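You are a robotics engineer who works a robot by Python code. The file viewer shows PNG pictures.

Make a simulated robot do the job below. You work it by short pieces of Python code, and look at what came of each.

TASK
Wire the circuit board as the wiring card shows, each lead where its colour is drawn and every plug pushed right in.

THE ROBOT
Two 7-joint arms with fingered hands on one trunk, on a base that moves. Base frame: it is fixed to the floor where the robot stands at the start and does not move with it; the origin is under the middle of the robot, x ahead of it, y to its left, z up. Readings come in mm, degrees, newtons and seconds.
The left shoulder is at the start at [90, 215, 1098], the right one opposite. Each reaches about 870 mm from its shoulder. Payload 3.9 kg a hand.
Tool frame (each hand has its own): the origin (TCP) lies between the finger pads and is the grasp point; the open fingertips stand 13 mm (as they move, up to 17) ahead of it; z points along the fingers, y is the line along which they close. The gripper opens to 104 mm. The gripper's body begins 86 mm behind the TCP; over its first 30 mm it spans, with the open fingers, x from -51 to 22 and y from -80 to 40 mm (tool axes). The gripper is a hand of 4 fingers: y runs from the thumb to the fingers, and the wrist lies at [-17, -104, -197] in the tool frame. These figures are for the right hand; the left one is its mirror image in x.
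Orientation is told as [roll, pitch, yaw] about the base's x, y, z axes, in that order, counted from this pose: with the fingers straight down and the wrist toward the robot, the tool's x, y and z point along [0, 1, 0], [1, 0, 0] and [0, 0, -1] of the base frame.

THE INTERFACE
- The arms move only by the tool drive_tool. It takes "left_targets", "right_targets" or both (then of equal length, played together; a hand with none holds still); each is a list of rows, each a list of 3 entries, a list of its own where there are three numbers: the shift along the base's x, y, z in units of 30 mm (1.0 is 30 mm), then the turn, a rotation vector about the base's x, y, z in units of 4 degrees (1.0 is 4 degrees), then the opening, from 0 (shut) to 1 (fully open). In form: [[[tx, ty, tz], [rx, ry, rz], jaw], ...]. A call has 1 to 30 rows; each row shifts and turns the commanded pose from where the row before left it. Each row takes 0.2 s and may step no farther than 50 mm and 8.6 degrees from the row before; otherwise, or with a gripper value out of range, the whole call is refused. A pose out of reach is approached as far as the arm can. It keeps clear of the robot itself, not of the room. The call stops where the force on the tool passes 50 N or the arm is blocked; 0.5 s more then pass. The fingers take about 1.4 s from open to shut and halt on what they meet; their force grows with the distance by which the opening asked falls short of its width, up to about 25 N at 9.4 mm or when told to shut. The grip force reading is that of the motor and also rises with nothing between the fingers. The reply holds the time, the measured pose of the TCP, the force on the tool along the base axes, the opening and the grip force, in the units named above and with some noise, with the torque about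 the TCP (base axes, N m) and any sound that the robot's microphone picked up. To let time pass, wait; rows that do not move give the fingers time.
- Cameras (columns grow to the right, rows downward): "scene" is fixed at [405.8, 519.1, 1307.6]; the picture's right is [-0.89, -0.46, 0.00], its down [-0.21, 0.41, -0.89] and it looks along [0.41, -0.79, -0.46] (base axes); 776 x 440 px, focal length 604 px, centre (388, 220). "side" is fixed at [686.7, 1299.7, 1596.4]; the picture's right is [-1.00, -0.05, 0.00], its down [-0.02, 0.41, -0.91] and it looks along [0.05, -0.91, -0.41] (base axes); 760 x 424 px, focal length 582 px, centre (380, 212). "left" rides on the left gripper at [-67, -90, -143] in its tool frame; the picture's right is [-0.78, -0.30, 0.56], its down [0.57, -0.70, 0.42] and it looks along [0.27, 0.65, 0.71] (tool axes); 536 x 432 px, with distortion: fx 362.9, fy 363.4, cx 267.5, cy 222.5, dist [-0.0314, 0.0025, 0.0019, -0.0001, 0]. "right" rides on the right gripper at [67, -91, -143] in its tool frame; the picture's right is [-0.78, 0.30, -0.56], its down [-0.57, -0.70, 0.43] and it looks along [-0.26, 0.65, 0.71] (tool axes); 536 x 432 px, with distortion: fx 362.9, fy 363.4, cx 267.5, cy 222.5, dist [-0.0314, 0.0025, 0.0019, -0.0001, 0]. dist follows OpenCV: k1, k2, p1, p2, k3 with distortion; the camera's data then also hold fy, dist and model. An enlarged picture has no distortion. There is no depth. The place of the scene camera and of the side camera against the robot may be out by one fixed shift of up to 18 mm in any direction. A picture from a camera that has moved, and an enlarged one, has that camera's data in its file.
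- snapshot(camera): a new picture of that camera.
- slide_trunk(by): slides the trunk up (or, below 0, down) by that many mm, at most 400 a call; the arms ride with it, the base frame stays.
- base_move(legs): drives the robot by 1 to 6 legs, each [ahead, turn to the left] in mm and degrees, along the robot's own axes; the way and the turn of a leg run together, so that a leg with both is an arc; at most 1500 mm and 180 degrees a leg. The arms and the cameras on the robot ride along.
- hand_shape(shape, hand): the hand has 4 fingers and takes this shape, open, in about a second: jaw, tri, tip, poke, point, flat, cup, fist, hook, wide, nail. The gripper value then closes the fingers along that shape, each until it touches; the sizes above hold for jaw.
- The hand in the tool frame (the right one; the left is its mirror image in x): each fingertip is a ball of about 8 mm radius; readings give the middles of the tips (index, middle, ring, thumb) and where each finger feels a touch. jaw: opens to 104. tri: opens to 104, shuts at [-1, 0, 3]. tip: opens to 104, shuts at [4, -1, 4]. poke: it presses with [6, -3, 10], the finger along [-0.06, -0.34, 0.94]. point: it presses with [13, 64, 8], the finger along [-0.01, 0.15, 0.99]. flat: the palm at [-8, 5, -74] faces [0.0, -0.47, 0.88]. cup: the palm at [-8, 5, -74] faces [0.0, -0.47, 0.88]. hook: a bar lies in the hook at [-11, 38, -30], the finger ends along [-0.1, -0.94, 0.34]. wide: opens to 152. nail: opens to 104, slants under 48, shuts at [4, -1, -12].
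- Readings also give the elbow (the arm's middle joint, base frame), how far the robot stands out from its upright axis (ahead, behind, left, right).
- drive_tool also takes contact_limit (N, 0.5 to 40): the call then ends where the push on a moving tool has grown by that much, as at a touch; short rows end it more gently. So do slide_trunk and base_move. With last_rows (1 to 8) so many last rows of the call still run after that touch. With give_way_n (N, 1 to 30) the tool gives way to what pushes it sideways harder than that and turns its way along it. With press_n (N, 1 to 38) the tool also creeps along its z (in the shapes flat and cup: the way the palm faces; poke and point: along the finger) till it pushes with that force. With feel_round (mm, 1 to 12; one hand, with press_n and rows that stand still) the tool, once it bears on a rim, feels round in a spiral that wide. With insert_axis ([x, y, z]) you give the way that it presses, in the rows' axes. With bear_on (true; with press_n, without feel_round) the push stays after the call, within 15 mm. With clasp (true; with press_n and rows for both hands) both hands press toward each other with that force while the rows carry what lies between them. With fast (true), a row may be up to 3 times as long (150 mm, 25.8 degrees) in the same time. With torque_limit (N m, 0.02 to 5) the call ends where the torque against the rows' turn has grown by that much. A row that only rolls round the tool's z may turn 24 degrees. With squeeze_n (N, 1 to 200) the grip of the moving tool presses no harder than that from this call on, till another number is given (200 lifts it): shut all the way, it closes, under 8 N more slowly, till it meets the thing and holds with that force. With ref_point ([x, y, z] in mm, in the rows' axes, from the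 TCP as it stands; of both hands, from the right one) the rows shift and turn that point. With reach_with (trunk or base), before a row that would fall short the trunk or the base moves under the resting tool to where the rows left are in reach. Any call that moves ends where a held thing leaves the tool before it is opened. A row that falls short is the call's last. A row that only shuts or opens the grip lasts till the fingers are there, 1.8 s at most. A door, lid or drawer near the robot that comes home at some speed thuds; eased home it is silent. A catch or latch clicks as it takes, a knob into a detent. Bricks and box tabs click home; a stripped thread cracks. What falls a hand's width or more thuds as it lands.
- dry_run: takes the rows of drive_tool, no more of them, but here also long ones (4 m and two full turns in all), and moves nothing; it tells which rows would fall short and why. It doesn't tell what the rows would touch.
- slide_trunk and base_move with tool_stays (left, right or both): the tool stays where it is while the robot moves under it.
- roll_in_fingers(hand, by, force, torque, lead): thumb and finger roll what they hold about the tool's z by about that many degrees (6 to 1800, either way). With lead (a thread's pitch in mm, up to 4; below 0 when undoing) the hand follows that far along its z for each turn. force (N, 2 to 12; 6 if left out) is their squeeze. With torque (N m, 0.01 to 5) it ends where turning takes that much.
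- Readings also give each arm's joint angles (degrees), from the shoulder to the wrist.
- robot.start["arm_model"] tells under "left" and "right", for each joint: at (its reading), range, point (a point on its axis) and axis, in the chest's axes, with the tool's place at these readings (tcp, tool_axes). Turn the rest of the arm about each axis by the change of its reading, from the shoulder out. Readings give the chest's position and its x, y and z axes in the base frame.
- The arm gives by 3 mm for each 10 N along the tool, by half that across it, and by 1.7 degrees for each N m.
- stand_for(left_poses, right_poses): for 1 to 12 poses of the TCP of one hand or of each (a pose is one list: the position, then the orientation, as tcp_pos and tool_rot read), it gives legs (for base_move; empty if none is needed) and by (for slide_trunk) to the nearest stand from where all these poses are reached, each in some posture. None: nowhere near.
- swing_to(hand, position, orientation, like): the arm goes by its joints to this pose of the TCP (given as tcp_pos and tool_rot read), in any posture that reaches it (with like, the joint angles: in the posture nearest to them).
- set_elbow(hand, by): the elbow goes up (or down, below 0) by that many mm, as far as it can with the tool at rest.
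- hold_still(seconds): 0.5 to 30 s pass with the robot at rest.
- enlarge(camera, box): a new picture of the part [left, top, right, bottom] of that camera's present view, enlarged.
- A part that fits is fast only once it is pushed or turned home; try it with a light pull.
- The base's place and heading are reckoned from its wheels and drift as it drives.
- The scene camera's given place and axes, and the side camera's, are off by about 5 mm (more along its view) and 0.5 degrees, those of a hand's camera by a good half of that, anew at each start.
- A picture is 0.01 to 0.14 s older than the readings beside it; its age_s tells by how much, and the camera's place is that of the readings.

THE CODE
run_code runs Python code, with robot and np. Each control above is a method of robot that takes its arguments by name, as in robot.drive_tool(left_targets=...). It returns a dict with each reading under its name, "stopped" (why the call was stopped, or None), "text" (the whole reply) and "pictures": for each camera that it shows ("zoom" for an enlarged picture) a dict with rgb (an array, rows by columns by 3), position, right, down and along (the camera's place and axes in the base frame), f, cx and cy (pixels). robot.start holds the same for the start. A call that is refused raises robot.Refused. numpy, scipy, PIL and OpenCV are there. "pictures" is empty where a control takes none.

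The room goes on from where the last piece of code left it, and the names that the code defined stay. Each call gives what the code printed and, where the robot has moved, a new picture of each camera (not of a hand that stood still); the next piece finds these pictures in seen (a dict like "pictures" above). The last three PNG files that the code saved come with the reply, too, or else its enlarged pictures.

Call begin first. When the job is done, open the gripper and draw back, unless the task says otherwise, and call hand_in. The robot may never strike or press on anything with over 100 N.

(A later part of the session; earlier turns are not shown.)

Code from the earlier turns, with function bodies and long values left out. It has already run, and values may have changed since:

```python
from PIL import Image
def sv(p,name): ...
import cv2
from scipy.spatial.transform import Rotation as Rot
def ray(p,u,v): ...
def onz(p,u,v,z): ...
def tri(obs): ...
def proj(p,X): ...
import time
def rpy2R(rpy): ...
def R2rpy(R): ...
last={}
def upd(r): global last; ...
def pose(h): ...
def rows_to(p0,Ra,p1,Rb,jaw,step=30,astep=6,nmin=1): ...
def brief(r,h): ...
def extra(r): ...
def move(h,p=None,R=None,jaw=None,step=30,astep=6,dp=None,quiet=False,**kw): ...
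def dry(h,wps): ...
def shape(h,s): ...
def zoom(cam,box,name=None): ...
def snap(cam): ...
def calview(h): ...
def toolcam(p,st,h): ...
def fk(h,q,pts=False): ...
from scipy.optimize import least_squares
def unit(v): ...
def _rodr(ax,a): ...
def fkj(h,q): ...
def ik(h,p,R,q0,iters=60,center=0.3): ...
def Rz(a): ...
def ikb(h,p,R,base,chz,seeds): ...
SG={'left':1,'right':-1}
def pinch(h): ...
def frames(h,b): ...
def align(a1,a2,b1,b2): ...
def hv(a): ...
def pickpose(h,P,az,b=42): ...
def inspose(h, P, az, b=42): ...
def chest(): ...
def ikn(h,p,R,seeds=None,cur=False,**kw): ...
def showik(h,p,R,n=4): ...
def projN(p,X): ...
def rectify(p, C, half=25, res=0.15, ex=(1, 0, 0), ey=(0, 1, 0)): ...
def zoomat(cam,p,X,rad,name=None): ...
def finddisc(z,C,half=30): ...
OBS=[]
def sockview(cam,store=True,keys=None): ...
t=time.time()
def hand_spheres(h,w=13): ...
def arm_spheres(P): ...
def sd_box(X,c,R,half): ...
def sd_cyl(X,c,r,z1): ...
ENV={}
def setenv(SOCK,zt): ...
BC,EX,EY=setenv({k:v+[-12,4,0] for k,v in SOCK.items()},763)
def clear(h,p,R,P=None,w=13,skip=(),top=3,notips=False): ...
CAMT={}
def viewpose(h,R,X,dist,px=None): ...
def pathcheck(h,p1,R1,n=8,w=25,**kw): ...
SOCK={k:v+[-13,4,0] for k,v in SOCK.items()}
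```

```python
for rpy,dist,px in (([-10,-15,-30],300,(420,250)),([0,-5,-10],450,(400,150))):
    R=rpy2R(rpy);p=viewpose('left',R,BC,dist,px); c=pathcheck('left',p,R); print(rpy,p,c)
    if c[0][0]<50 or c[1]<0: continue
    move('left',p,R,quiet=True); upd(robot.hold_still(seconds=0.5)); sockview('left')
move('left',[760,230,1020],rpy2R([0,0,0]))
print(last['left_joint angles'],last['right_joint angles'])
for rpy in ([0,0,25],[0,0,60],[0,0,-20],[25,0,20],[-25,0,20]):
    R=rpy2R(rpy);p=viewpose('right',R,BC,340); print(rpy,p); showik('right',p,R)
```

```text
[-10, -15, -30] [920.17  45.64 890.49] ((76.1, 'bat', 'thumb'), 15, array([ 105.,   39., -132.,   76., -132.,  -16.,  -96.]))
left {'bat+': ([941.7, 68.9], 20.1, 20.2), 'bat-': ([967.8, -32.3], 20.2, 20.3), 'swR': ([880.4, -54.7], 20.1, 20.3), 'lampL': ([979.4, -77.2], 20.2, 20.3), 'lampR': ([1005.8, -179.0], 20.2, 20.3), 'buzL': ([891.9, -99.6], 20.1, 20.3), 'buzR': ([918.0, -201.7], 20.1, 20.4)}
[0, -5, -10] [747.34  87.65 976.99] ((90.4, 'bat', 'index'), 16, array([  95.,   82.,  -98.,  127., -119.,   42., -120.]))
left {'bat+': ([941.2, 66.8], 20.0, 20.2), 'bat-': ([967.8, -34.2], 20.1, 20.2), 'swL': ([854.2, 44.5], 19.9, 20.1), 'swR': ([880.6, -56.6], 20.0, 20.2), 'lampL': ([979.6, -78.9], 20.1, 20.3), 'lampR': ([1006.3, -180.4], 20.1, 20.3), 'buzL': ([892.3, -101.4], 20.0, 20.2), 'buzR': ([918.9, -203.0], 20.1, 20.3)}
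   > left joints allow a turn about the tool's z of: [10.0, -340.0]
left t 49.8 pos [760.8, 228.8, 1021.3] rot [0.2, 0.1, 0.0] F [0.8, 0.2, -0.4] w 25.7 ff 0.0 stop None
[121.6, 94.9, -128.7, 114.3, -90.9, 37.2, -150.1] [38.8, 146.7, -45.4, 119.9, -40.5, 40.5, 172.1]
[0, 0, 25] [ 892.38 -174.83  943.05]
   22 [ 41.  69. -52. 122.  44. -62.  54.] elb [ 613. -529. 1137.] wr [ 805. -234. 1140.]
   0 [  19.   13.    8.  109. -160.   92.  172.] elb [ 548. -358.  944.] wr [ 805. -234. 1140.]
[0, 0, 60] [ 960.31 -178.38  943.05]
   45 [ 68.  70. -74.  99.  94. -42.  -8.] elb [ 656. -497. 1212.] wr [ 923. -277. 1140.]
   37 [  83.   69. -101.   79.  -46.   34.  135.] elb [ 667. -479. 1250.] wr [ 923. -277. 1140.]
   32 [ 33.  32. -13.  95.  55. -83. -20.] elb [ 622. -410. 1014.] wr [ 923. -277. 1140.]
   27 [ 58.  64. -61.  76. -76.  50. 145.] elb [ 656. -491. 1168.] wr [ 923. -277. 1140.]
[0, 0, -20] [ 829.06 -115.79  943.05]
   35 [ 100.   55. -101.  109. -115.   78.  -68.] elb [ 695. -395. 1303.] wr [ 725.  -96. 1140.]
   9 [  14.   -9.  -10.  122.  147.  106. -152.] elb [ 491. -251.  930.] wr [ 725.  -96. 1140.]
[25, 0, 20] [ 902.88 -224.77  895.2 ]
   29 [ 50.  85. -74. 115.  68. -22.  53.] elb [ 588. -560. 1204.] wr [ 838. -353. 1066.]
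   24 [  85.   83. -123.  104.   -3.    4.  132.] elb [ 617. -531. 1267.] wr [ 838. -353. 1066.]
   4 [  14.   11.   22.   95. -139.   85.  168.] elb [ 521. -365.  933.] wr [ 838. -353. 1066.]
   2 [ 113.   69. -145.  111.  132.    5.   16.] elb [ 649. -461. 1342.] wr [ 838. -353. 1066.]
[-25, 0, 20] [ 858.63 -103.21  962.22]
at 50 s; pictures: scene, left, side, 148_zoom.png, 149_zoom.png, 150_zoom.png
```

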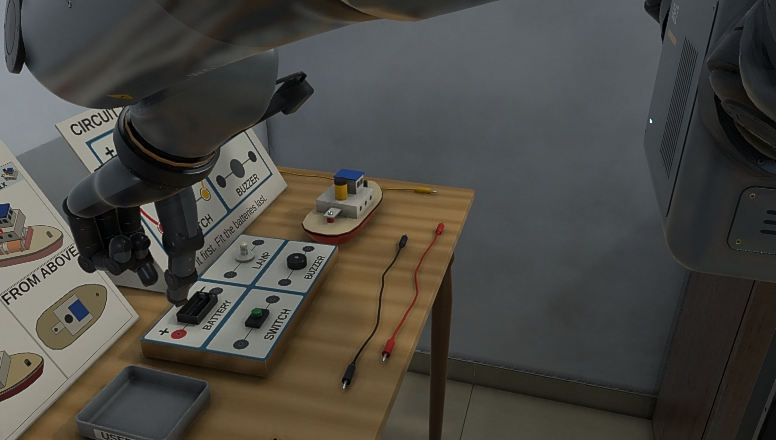

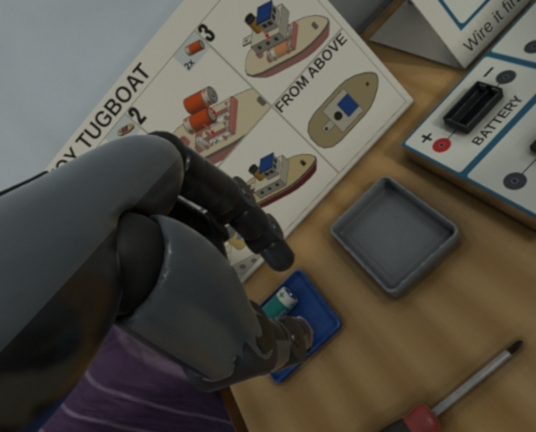

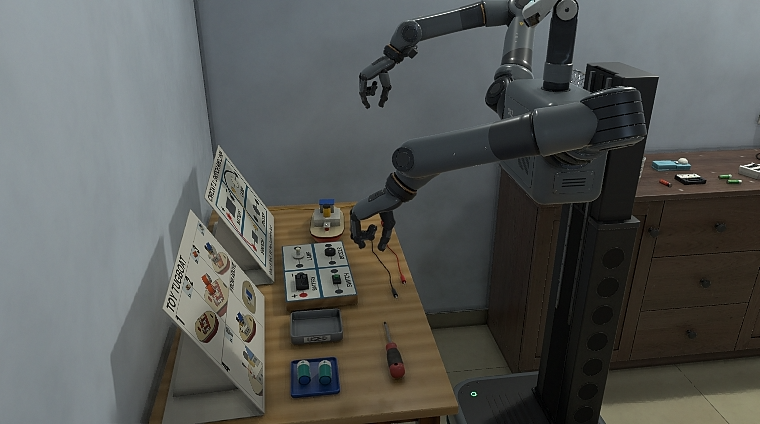

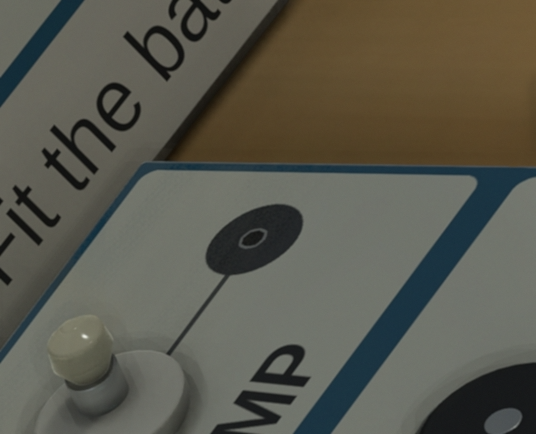

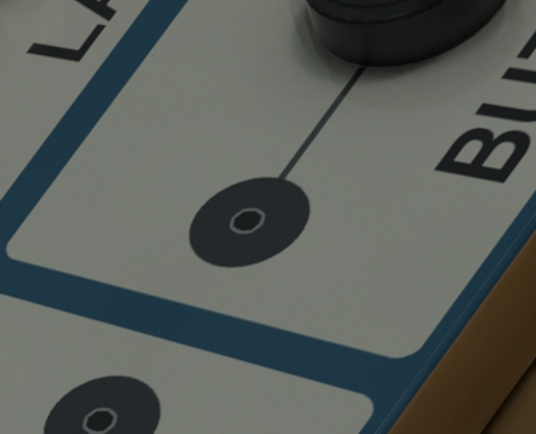

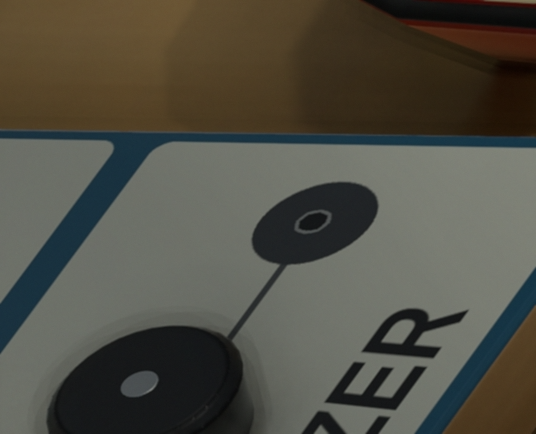

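```python
def swing(h,p,R,like):
    r=upd(robot.swing_to(hand=h,position=[float(x) for x in p],orientation=[float(x) for x in R2rpy(R)],like=[float(x) for x in like]))
    extra(r); brief(r,h); print(r[h+'_joint angles'],r[h+'_elbow']); return r
p=np.array([830,-280,1100.]);R=rpy2R([0,0,0])
o=ikn('right',p,R,seeds=[[100,55,-101,109,-115,78,-68]]); print(o[0][:2])
swing('right',p,R,o[0][1])
```

```text
(np.float64(20.78910878093923), array([  86.25,  104.89,  -72.53,  123.21,  -98.37,   68.08, -124.7 ]))
right t 55.5 pos [829.5, -279.4, 1099.1] rot [-0.1, -0.1, 0.0] F [0.7, -0.3, -0.6] w 26.8 ff 0.1 stop None
[75.4, 104.4, -61.3, 123.4, -99.0, 68.8, -124.5] [529.6, -574.6, 1307.6]
at 55 s; pictures: scene, right, side
```

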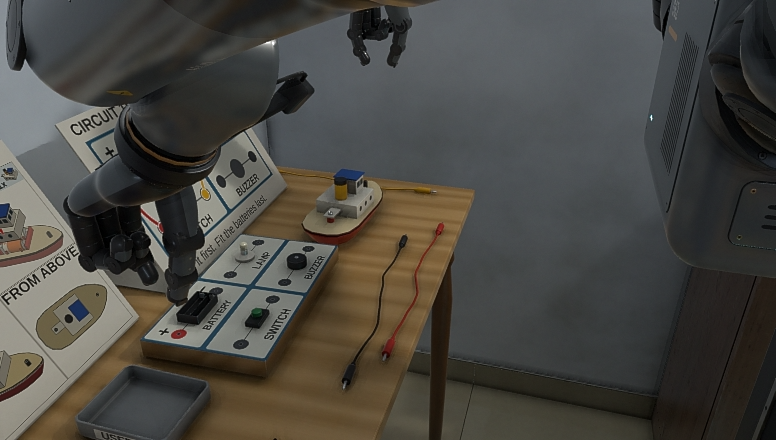

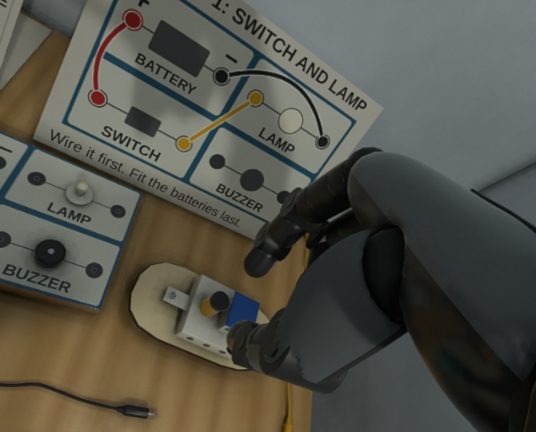

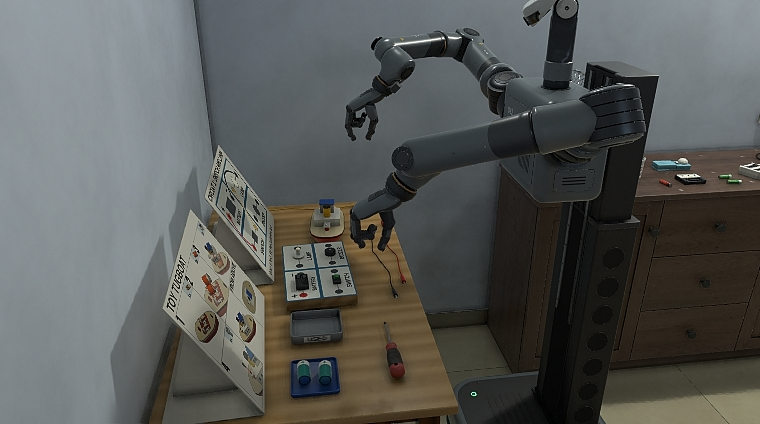

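```python
sockview('right')
for rpy,dist,px in (([0,0,5],340,None),([0,20,5],340,None),([-20,5,5],330,None),([0,0,-30],340,None),([0,-25,-5],330,None),([22,0,5],330,None),([10,-15,40],320,(115,250)),([0,-5,15],450,(135,150))):
    R=rpy2R(rpy);p=viewpose('right',R,BC,dist,px); c=pathcheck('right',p,R); print(rpy,p,c)
    if c[0][0]<50 or c[1]<0: continue
    move('right',p,R,quiet=True); upd(robot.hold_still(seconds=0.5)); sockview('right')
keys=list(SOCK); cams=['left','right','scene','side']
def unpack(x):
    P={k:np.r_[x[2*i:2*i+2],x[16]] for i,k in enumerate(keys)}
    C={c:x[17+6*i:23+6*i] for i,c in enumerate(cams)}; return P,C
def resid(x,pri=True):
    P,C=unpack(x); r=[]
    for o in OBS:
        c=C[o['cam']]; pos=o['pos']+o['Rc']@c[:3]; Rc=o['Rc']@Rot.from_rotvec(np.radians(c[3:])).as_matrix()
        v=Rc.T@(P[o['k']]-pos); d=o['dc']
        r+=list((v[:2]/v[2]-d[:2]/d[2])*np.linalg.norm(v))
    if pri:
        for c in cams:
            s=[3,3,3,.4,.4,.4] if c in('left','right') else [15,15,15,.7,.7,.7]
            r+=list(0.5*C[c]/s)
    return np.array(r)
x0=np.r_[np.concatenate([SOCK[k][:2] for k in keys]),790,np.zeros(24)]
sol=least_squares(resid,x0); P,CC=unpack(sol.x); print(P); print(CC); rr=resid(sol.x,False).reshape(-1,2); print('rms',rr.std(0))
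grp={}
for o,e in zip(OBS,rr): grp.setdefault((o['cam'],o['st']['time_s']),[]).append(e)
for g,e in grp.items(): print(g,len(e),np.mean(e,0),np.std(e,0))
```

```text
right {'lampL': ([982.3, -78.0], 19.9, 19.9), 'lampR': ([1007.3, -177.3], 19.7, 19.8), 'buzR': ([921.2, -199.2], 19.7, 19.7)}
[0, 0, 5] [ 858.53 -154.89  943.05] ((127.8, 'buz', 'index'), 21, array([  78.,   72.,  -81.,  113., -124.,   64., -103.]))
right {'bat-': ([968.0, -34.1], 19.7, 19.8), 'swR': ([882.7, -56.0], 19.5, 19.6), 'lampL': ([979.2, -77.7], 19.6, 19.8), 'buzL': ([893.8, -99.6], 19.6, 19.7)}
[0, 20, 5] [ 915.52 -149.91  961.41] ((129.1, 'buz', 'index'), 34, array([  84.,   61.,  -85.,   82.,  -94.,   68., -133.]))
right {'bat-': ([968.2, -33.8], 19.7, 19.8), 'swR': ([882.7, -55.6], 19.6, 19.7), 'lampL': ([979.3, -77.5], 19.7, 19.8), 'buzL': ([893.8, -99.3], 19.6, 19.7)}
[-20, 5, 5] [873.16 -98.86 958.64] ((136.3, 'lamp', 'index'), 38, array([ 100.,   47., -100.,   93., -111.,   77., -109.]))
right {'bat+': ([943.6, 65.4], 19.8, 19.8), 'bat-': ([968.5, -33.2], 19.6, 19.7), 'swR': ([883.2, -54.9], 19.5, 19.6), 'lampL': ([979.5, -76.7], 19.5, 19.7), 'lampR': ([1004.1, -174.8], 19.4, 19.7), 'buzL': ([894.2, -98.4], 19.5, 19.6), 'buzR': ([919.0, -196.3], 19.5, 19.5)}
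[0, 0, -30] [822.47 -97.21 943.05] ((141.1, 'board', 'index'), 30, array([ 102.,   47., -103.,  104., -109.,   82.,  -58.]))
right {'bat-': ([967.6, -32.1], 19.6, 19.7), 'swR': ([882.1, -53.9], 19.6, 19.6), 'lampL': ([978.6, -75.7], 19.6, 19.7), 'lampR': ([1003.5, -174.0], 19.6, 19.8), 'buzL': ([893.1, -97.4], 19.6, 19.6)}
[0, -25, -5] [ 795.99 -136.17  888.89] ((102.0, 'board', 'index'), 20, array([ 110.,   33., -126.,  123., -144.,   85.,  -32.]))
right {'bat-': ([965.5, -32.7], 19.3, 19.6), 'swR': ([880.9, -54.5], 19.3, 19.5), 'lampL': ([976.3, -75.9], 19.3, 19.5), 'lampR': ([1000.4, -172.9], 19.2, 19.5), 'buzL': ([891.7, -97.6], 19.3, 19.4), 'buzR': ([916.1, -194.5], 19.2, 19.3)}
[22, 0, 5] [ 867.68 -202.22  894.33] ((84.9, 'buz', 'index'), 7, array([  70.,   85.,  -90.,  110., -121.,   27., -102.]))
right {'bat-': ([968.4, -33.5], 19.6, 19.7), 'swR': ([883.3, -55.2], 19.5, 19.7), 'lampL': ([979.4, -77.1], 19.6, 19.6), 'buzL': ([894.3, -98.8], 19.5, 19.6), 'buzR': ([919.2, -197.1], 19.5, 19.6)}
[10, -15, 40] [ 930.37 -194.49  905.47] ((86.5, 'buz', 'index'), -104, array([  24.,   62.,  -31.,   89.,  -89.,   36., -172.]))
[0, -5, 15] [ 759.85 -239.79  977.09] ((92.0, 'boat', 'ring'), 2, array([  68.,  105.,  -73.,  142., -125.,   51., -111.]))
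right {'bat+': ([941.2, 63.6], 19.7, 19.8), 'bat-': ([966.2, -35.2], 19.6, 19.7), 'swR': ([881.0, -57.1], 19.5, 19.7), 'lampL': ([977.2, -78.8], 19.6, 19.6), 'lampR': ([1002.2, -177.3], 19.5, 19.6), 'buzL': ([892.1, -100.8], 19.5, 19.7), 'buzR': ([917.2, -199.2], 19.5, 19.6)}
{'bat+': array([945.94,  71.89, 790.3 ]), 'bat-': array([972.16, -29.85, 790.3 ]), 'swL': array([858.21,  49.03, 790.3 ]), 'swR': array([884.28, -52.44, 790.3 ]), 'lampL': array([983.83, -74.75, 790.3 ]), 'lampR': array([1009.84, -176.18,  790.3 ]), 'buzL': array([895.86, -97.35, 790.3 ]), 'buzR': array([ 922.14, -198.56,  790.3 ])}
{'left': array([-3.61,  0.3 ,  0.63, -0.07, -0.27,  0.15]), 'right': array([ 2.07, -4.93, -9.7 , -0.11,  0.24, -0.29]), 'scene': array([12.22,  4.86,  1.07, -0.35, -0.63, -0.45]), 'side': array([11.96,  6.94, -9.12, -0.03, -0.59, -0.36])}
rms [0.56 0.41]
('left', 32.7) 7 [0.18 0.04] [0.19 0.1 ]
('scene', 32.7) 6 [0. 0.] [0.11 0.07]
('side', 32.7) 6 [0. 0.] [0.11 0.06]
('left', 34.6) 7 [ 0.04 -0.22] [0.29 0.27]
('left', 36.7) 7 [-0.09  0.2 ] [0.08 0.16]
('left', 39.3) 5 [0.77 0.9 ] [0.08 0.05]
('left', 41.5) 4 [0.19 0.5 ] [0.11 0.07]
('left', 43.6) 5 [-1.74 -0.24] [0.28 0.4 ]
('left', 46.1) 7 [ 0.4 -0.4] [0.16 0.24]
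('left', 48.4) 8 [ 0.03 -0.31] [0.15 0.16]
('right', 55.5) 3 [0.   0.66] [0.15 0.05]
('right', 57.9) 4 [-0.41 -0.58] [0.06 0.09]
('right', 59.7) 4 [-0.23 -0.55] [0.07 0.05]
('right', 61.7) 7 [0.66 0.17] [0.1  0.17]
('right', 64.0) 5 [-0.89  0.02] [0.05 0.05]
('right', 66.1) 6 [ 0.5  -0.11] [0.21 0.16]
('right', 68.5) 5 [-0.36  0.55] [0.21 0.13]
('right', 70.4) 7 [ 0.18 -0.14] [0.14 0.36]
at 70 s; pictures: scene, right, side, 221_zoom.png, 222_zoom.png, 223_zoom.png
```

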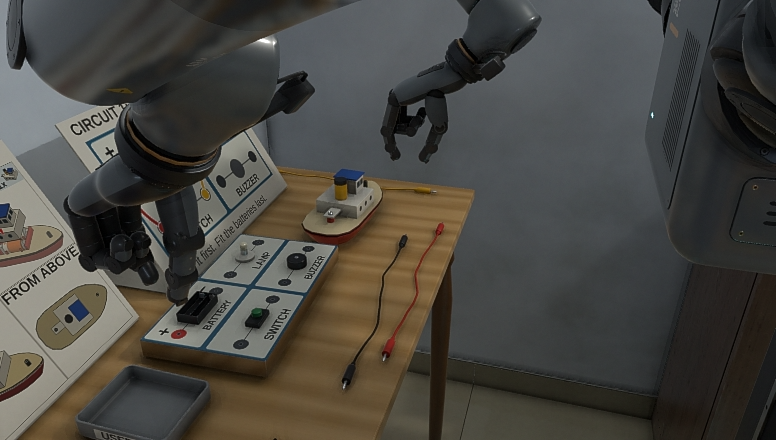

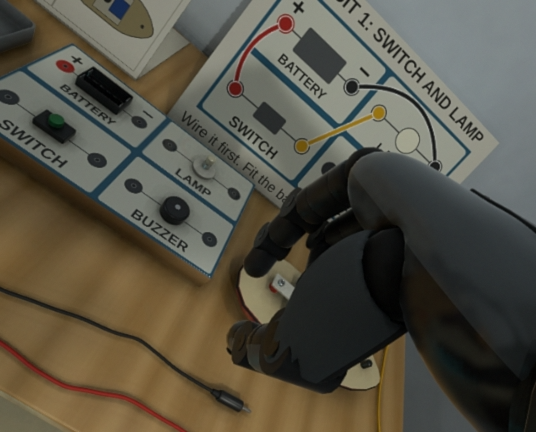

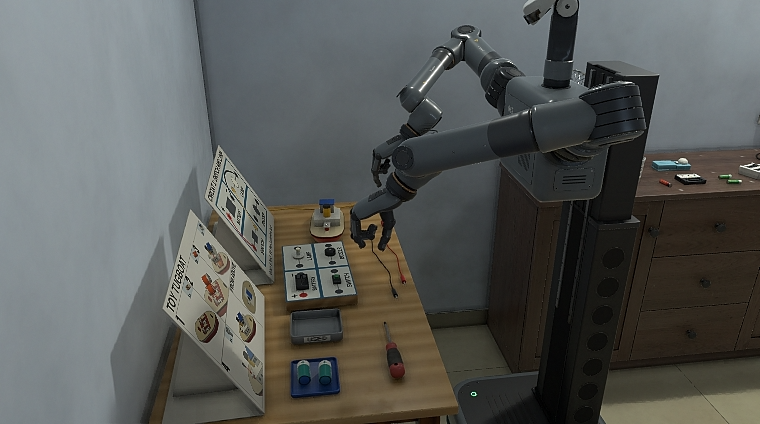

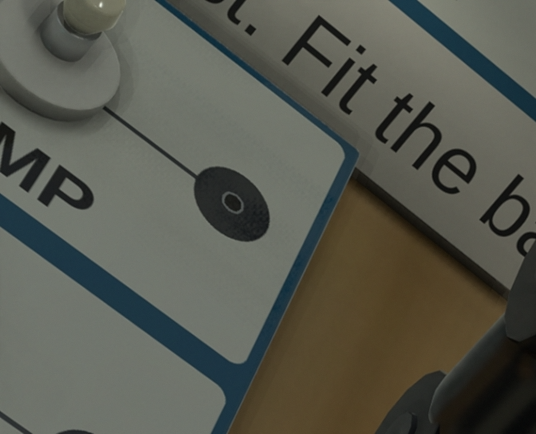

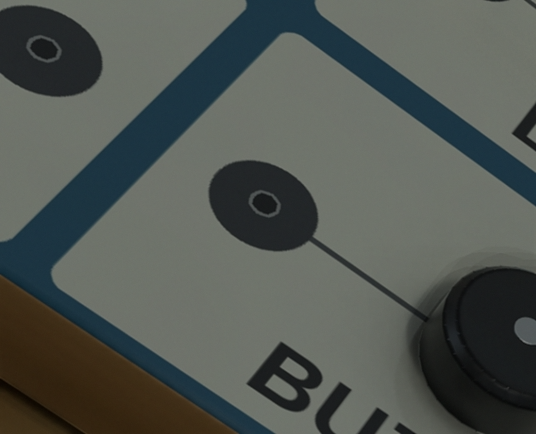

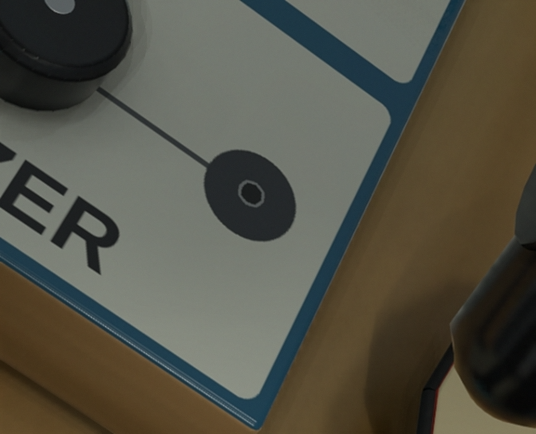

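```python
SOCK=P; BC,EX,EY=setenv(SOCK,762)
def cor(p,cam):
    c=CC[cam]; Rc=np.c_[p['right'],p['down'],p['along']]; q=dict(p)
    q['position']=np.array(p['position'])+Rc@c[:3]; Rn=Rc@Rot.from_rotvec(np.radians(c[3:])).as_matrix()
    q['right'],q['down'],q['along']=Rn.T; q['cam']=cam; return q
def csnap(cam): return cor(snap(cam),cam)
def czoom(cam,X,rad,name=None,p=None):
    if p is None: p=csnap(cam)
    return cor(zoomat(cam,p,X,rad,name),cam)
def t2w(h,x,st=None):
    st=st or last; return np.array(st[h+'_tcp_pos'])+np.asarray(x)@rpy2R(st[h+'_tool_rot']).T
def w2t(h,X,st=None):
    st=st or last; return (np.asarray(X)-np.array(st[h+'_tcp_pos']))@rpy2R(st[h+'_tool_rot'])
def bright(img,g=0.7): return (255*(np.asarray(img)/255.)**g).astype('uint8')
def draw(p,balls=(),pts=(),lines=(),g=0.7):
    im=np.ascontiguousarray(bright(p['rgb'],g))
    for X,r in balls:
        X=np.array(X); d=unit(X-p['position']); a=unit(np.cross(d,[0.1,0.2,1])); b=np.cross(d,a)
        th=np.linspace(0,2*np.pi,48); uv=projN(p,X+r*(np.cos(th)[:,None]*a+np.sin(th)[:,None]*b))
        for u,v in uv: cv2.circle(im,(int(round(u)),int(round(v))),1,(0,255,0),-1)
    for X in pts:
        u,v=proj(p,X); cv2.drawMarker(im,(int(round(u)),int(round(v))),(0,255,255),cv2.MARKER_CROSS,9,1)
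    for A,B in lines:
        a=proj(p,A);b=proj(p,B); cv2.line(im,tuple(int(round(x)) for x in a),tuple(int(round(x)) for x in b),(255,0,255),1)
    return im
def save(ims,name):
    if not isinstance(ims,(list,tuple)): ims=[ims]
    H=max(i.shape[0] for i in ims); Image.fromarray(np.hstack([np.pad(i,((0,H-i.shape[0]),(0,4),(0,0))) for i in ims])).save(name)
def avgstate(n=5):
    rs=[upd(robot.hold_still(seconds=0.5)) for _ in range(n)]; st=dict(rs[-1])
    for h in ('left','right'):
        for k in ('_tcp_pos','_tool_rot','_fingertips'): st[h+k]=np.mean([r[h+k] for r in rs],0)
    print('tip sd',np.std([r['left_fingertips'] for r in rs],0)[0],'pos sd',np.std([r['left_tcp_pos'] for r in rs],0),np.std([r['left_tool_rot'] for r in rs],0))
    return upd(st)
st=avgstate(3)
ims=[];ims2=[]
for h in ('left','right'):
    T=t2w(h,st[h+'_fingertips']); print(h,st[h+'_fingertips'])
    z=czoom(h,(T[0]+T[3])/2,32); ims.append(draw(z,[(T[0],8),(T[3],8)],g=0.55))
    z=czoom('scene',(T[0]+T[3])/2,45); ims2.append(draw(z,[(T[0],8),(T[3],8),(T[2],8)],g=0.55))
save(ims,'a.png');save(ims2,'b.png')
```

```text
tip sd [0. 0. 0.] pos sd [0.05 0.   0.05] [0. 0. 0.]
left [[ -9.4  18.7   3.8]
 [ 10.9  -3.3 -46. ]
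 [ 30.   -6.5 -53.2]
 [ -0.5 -21.5   2.9]]
right [[  8.6  19.4   4.4]
 [-11.3  -3.6 -46.2]
 [-29.9  -6.8 -54.2]
 [ -0.4 -21.6   1.5]]
at 72 s; pictures: scene, side, a.png, b.png
```

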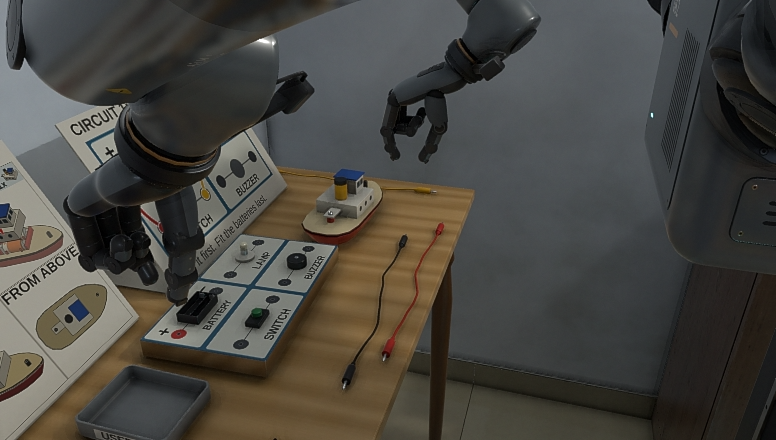

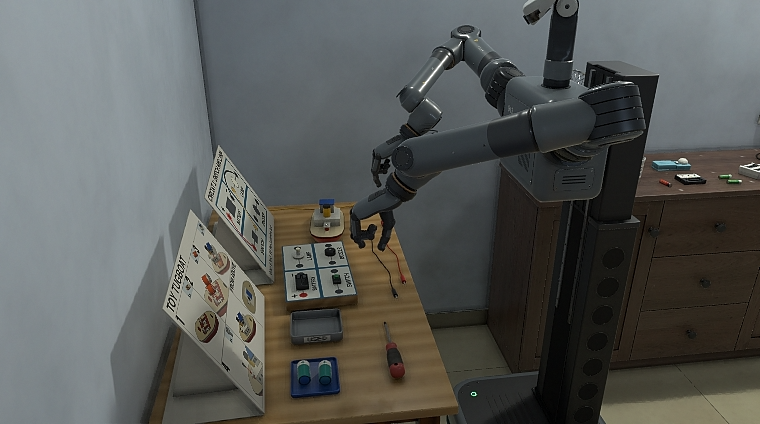

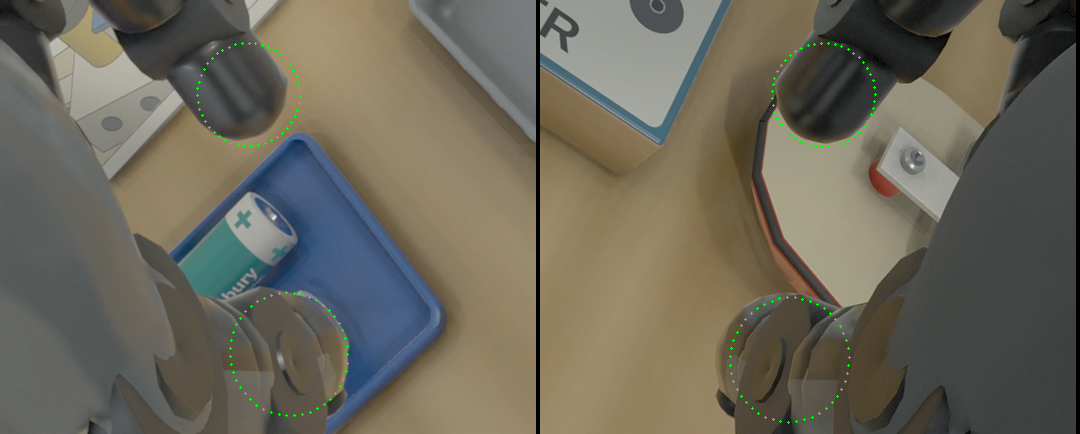

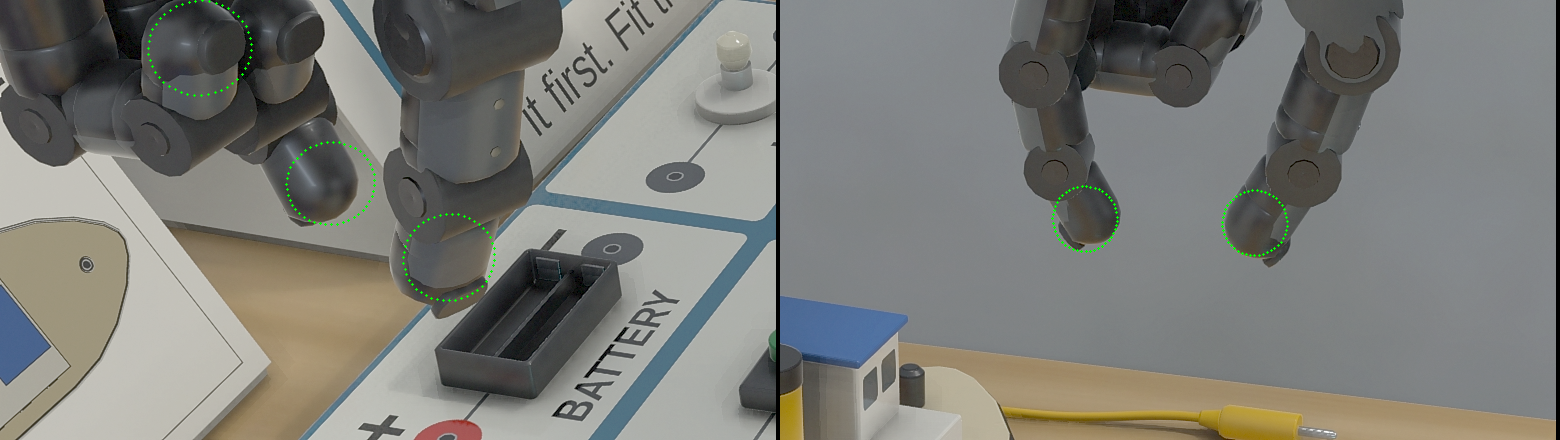

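```python
def grid(im,step=50):
    im=im.copy();H,W=im.shape[:2]
    for x in range(0,W,step):
        cv2.line(im,(x,0),(x,5),(255,255,0),1)
        if x%100==0: cv2.putText(im,str(x),(x+2,15),0,0.35,(255,255,0),1)
    for y in range(0,H,step):
        cv2.line(im,(0,y),(5,y),(255,255,0),1)
        if y%100==0: cv2.putText(im,str(y),(7,y+4),0,0.35,(255,255,0),1)
    return im
X=np.array([797,-328,768.])
z1=czoom('right',X,35); z2=czoom('scene',X,35); z3=czoom('side',X,35)
save(grid(bright(z1['rgb'])),'a.png');save(grid(bright(z2['rgb'])),'b.png');save(grid(bright(z3['rgb'])),'c.png')
```

```text
at 72 s; pictures: a.png, b.png, c.png
```

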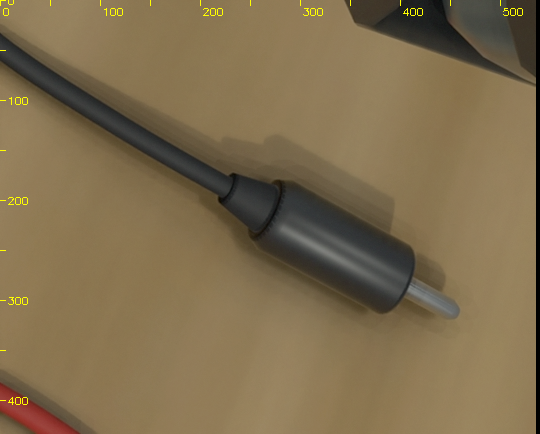

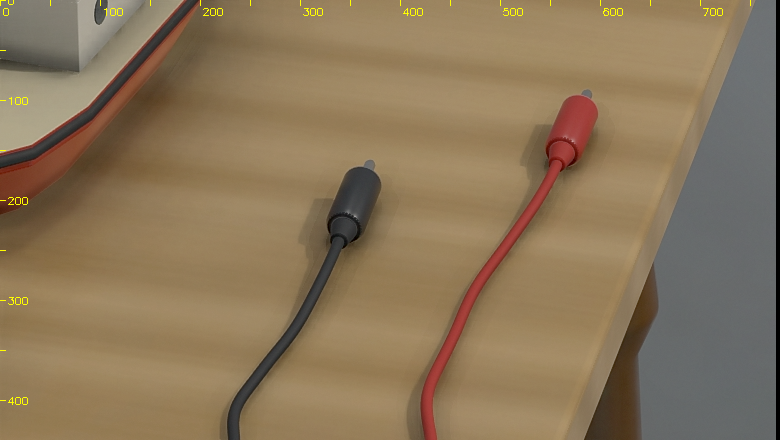

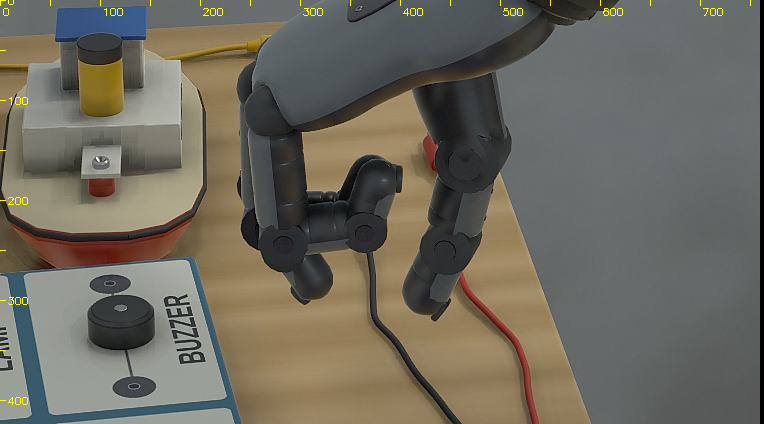

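```python
tipc,e=tri([(z1,450,310),(z2,370,165)]); print('tip centre',tipc,e)
col,e=tri([(z1,226,188),(z2,339,241)]); print('collar end',col,e)
rear,e=tri([(z1,267,208),(z2,345,227)]); print('rear',rear,e)
zc=(tipc[2]+rear[2])/2
fr=onz(z1,395,280,zc); print('front',fr, np.linalg.norm(fr-rear),np.linalg.norm(tipc-fr),np.linalg.norm(col-rear))
d=np.linalg.norm(rear-z1['position']); 
def ang(p,a,b): return np.arccos(ray(p,*a)[1]@ray(p,*b)[1])
print('dia',ang(z1,(345,213),(316,274))*d,'pin',ang(z1,(434,291),(425,308))*d,'cable',ang(z1,(104,100),(92,119))*d, ang(z2,(332,197),(373,207))*np.linalg.norm(rear-z2['position']))
PLG=dict(R=5.5,L=26.,pin=13.,col=8.)
def plugpts(p,C,d,n=24):
    # outline of a plug with body middle C and pin direction d
    d=unit(d);a=unit(np.cross(d,np.array(C)-p['position']));b=np.cross(d,a);R=PLG['R'];L=PLG['L']/2;th=np.linspace(0,2*np.pi,n,endpoint=False)
    ring=np.cos(th)[:,None]*a+np.sin(th)[:,None]*b; s=np.linspace(-L,L,14)[:,None]; s2=np.linspace(L,L+PLG['pin']-2,7)[:,None]
    tv=unit(np.cross(a,np.array(C)-p['position']))
    return np.vstack([C+d*L+R*ring,C-d*L+R*ring,C+s*d+R*a,C+s*d-R*a,C+s2*d+2*a,C+s2*d-2*a,C+d*(L+PLG['pin']-2)+2*(np.cos(th[::2])[:,None]*a+np.sin(th[::2])[:,None]*tv),C-d*(L+PLG['col'])+2.7*ring[::2]])
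def drawplug(p,C,d,g=0.7,**kw):
    im=draw(p,g=g,**kw)
    for u,v in projN(p,plugpts(p,np.array(C),d)): cv2.circle(im,(int(round(u)),int(round(v))),1,(255,255,0),-1)
    return im
dd=unit(tipc-rear); C=rear+dd*13
save([drawplug(z1,C,dd),drawplug(z2,C,dd)],'a.png')
```

```text
tip centre [ 818.6  -359.1   766.08] [0.2, 0.2]
collar end [ 805.37 -311.88  766.76] [0.2, 0.2]
rear [ 807.65 -319.95  766.94] [0.4, 0.4]
front [ 815.38 -347.05  766.51] 28.178186027959786 12.479724935699222 8.390261833981208
dia 10.413632970055597 pin 2.9543635408899407 cable 3.510223799953589 12.60038557392034
at 72 s; pictures: a.png
```

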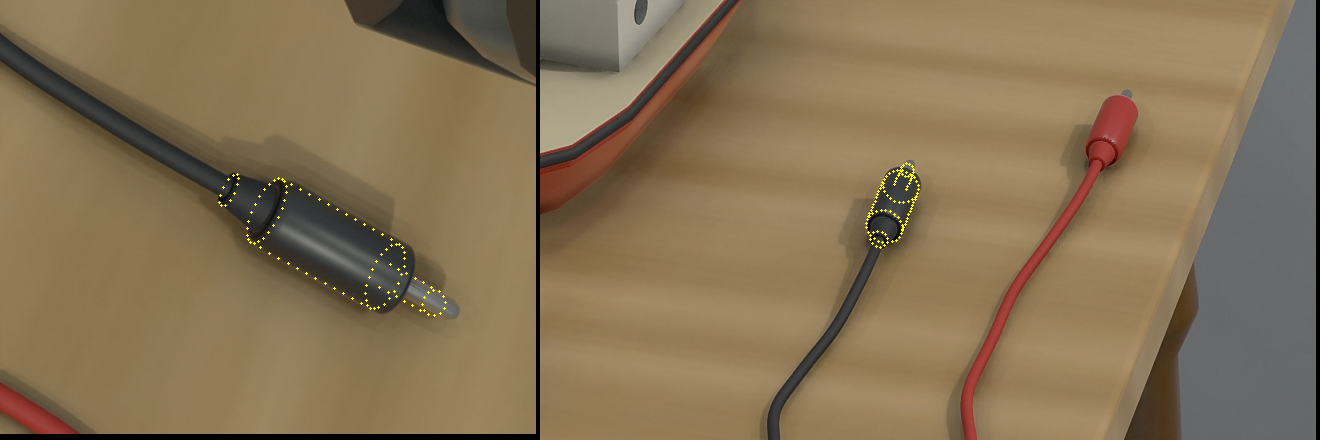

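```python
PLG.update(R=6.,L=28.,pin=14.5)
ZT=760.4;ZB=790.3
T=t2w('left',last['left_fingertips']); zs=czoom('scene',(T[0]+T[3])/2,45)
for n,a,b in [('ringPIP',(283,245),(33,129)),('ringDIP',(365,233),(151,139)),('thumbIP',(445,250),(409,191)),('thumbMCP',(462,161),(397,42)),('index',(314,279),(320,183)),('thumb',(425,292),(437,268)),('tnail',(436,320),(437,317)),('inail',(305,304),(305,224))]:
    X,e=tri([(z3,*a),(zs,*b)]); print(n,w2t('left',X),e)
# other plugs
est={'bkL':(715,10,766.5),'rdL':(693,-60,766.5),'rdR':(765,-398,766.5),'ylN':(865,-545,766.5),'ylF':(1198,-485,766.5)}
ZZ={}
ZZ['bkL_s']=czoom('scene',est['bkL'],35);ZZ['bkL_d']=czoom('side',est['bkL'],35)
save([grid(bright(ZZ['bkL_s']['rgb'])),grid(bright(ZZ['bkL_d']['rgb']))],'a.png')
# top-down mosaic from the scene camera
p=csnap('scene'); im,X=rectify(p,[900,-200,763],420,1.0); save(bright(im),'b.png')
```

```text
ringPIP [ 43.61  23.79 -36.07] [0.4, 0.4]
ringDIP [ 40.86  -3.65 -40.34] [0.2, 0.2]
thumbIP [ 11.65 -28.91 -20.49] [0.3, 0.3]
thumbMCP [ 13.02 -34.9  -54.34] [0.7, 0.7]
index [-6.79 18.43  2.27] [0.1, 0.1]
thumb [  2.8  -21.86   2.08] [0.9, 0.9]
tnail [  8.19 -25.83   9.33] [0.1, 0.1]
inail [-3.86 21.44 10.9 ] [0.0, 0.0]
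at 72 s; pictures: a.png, b.png
```

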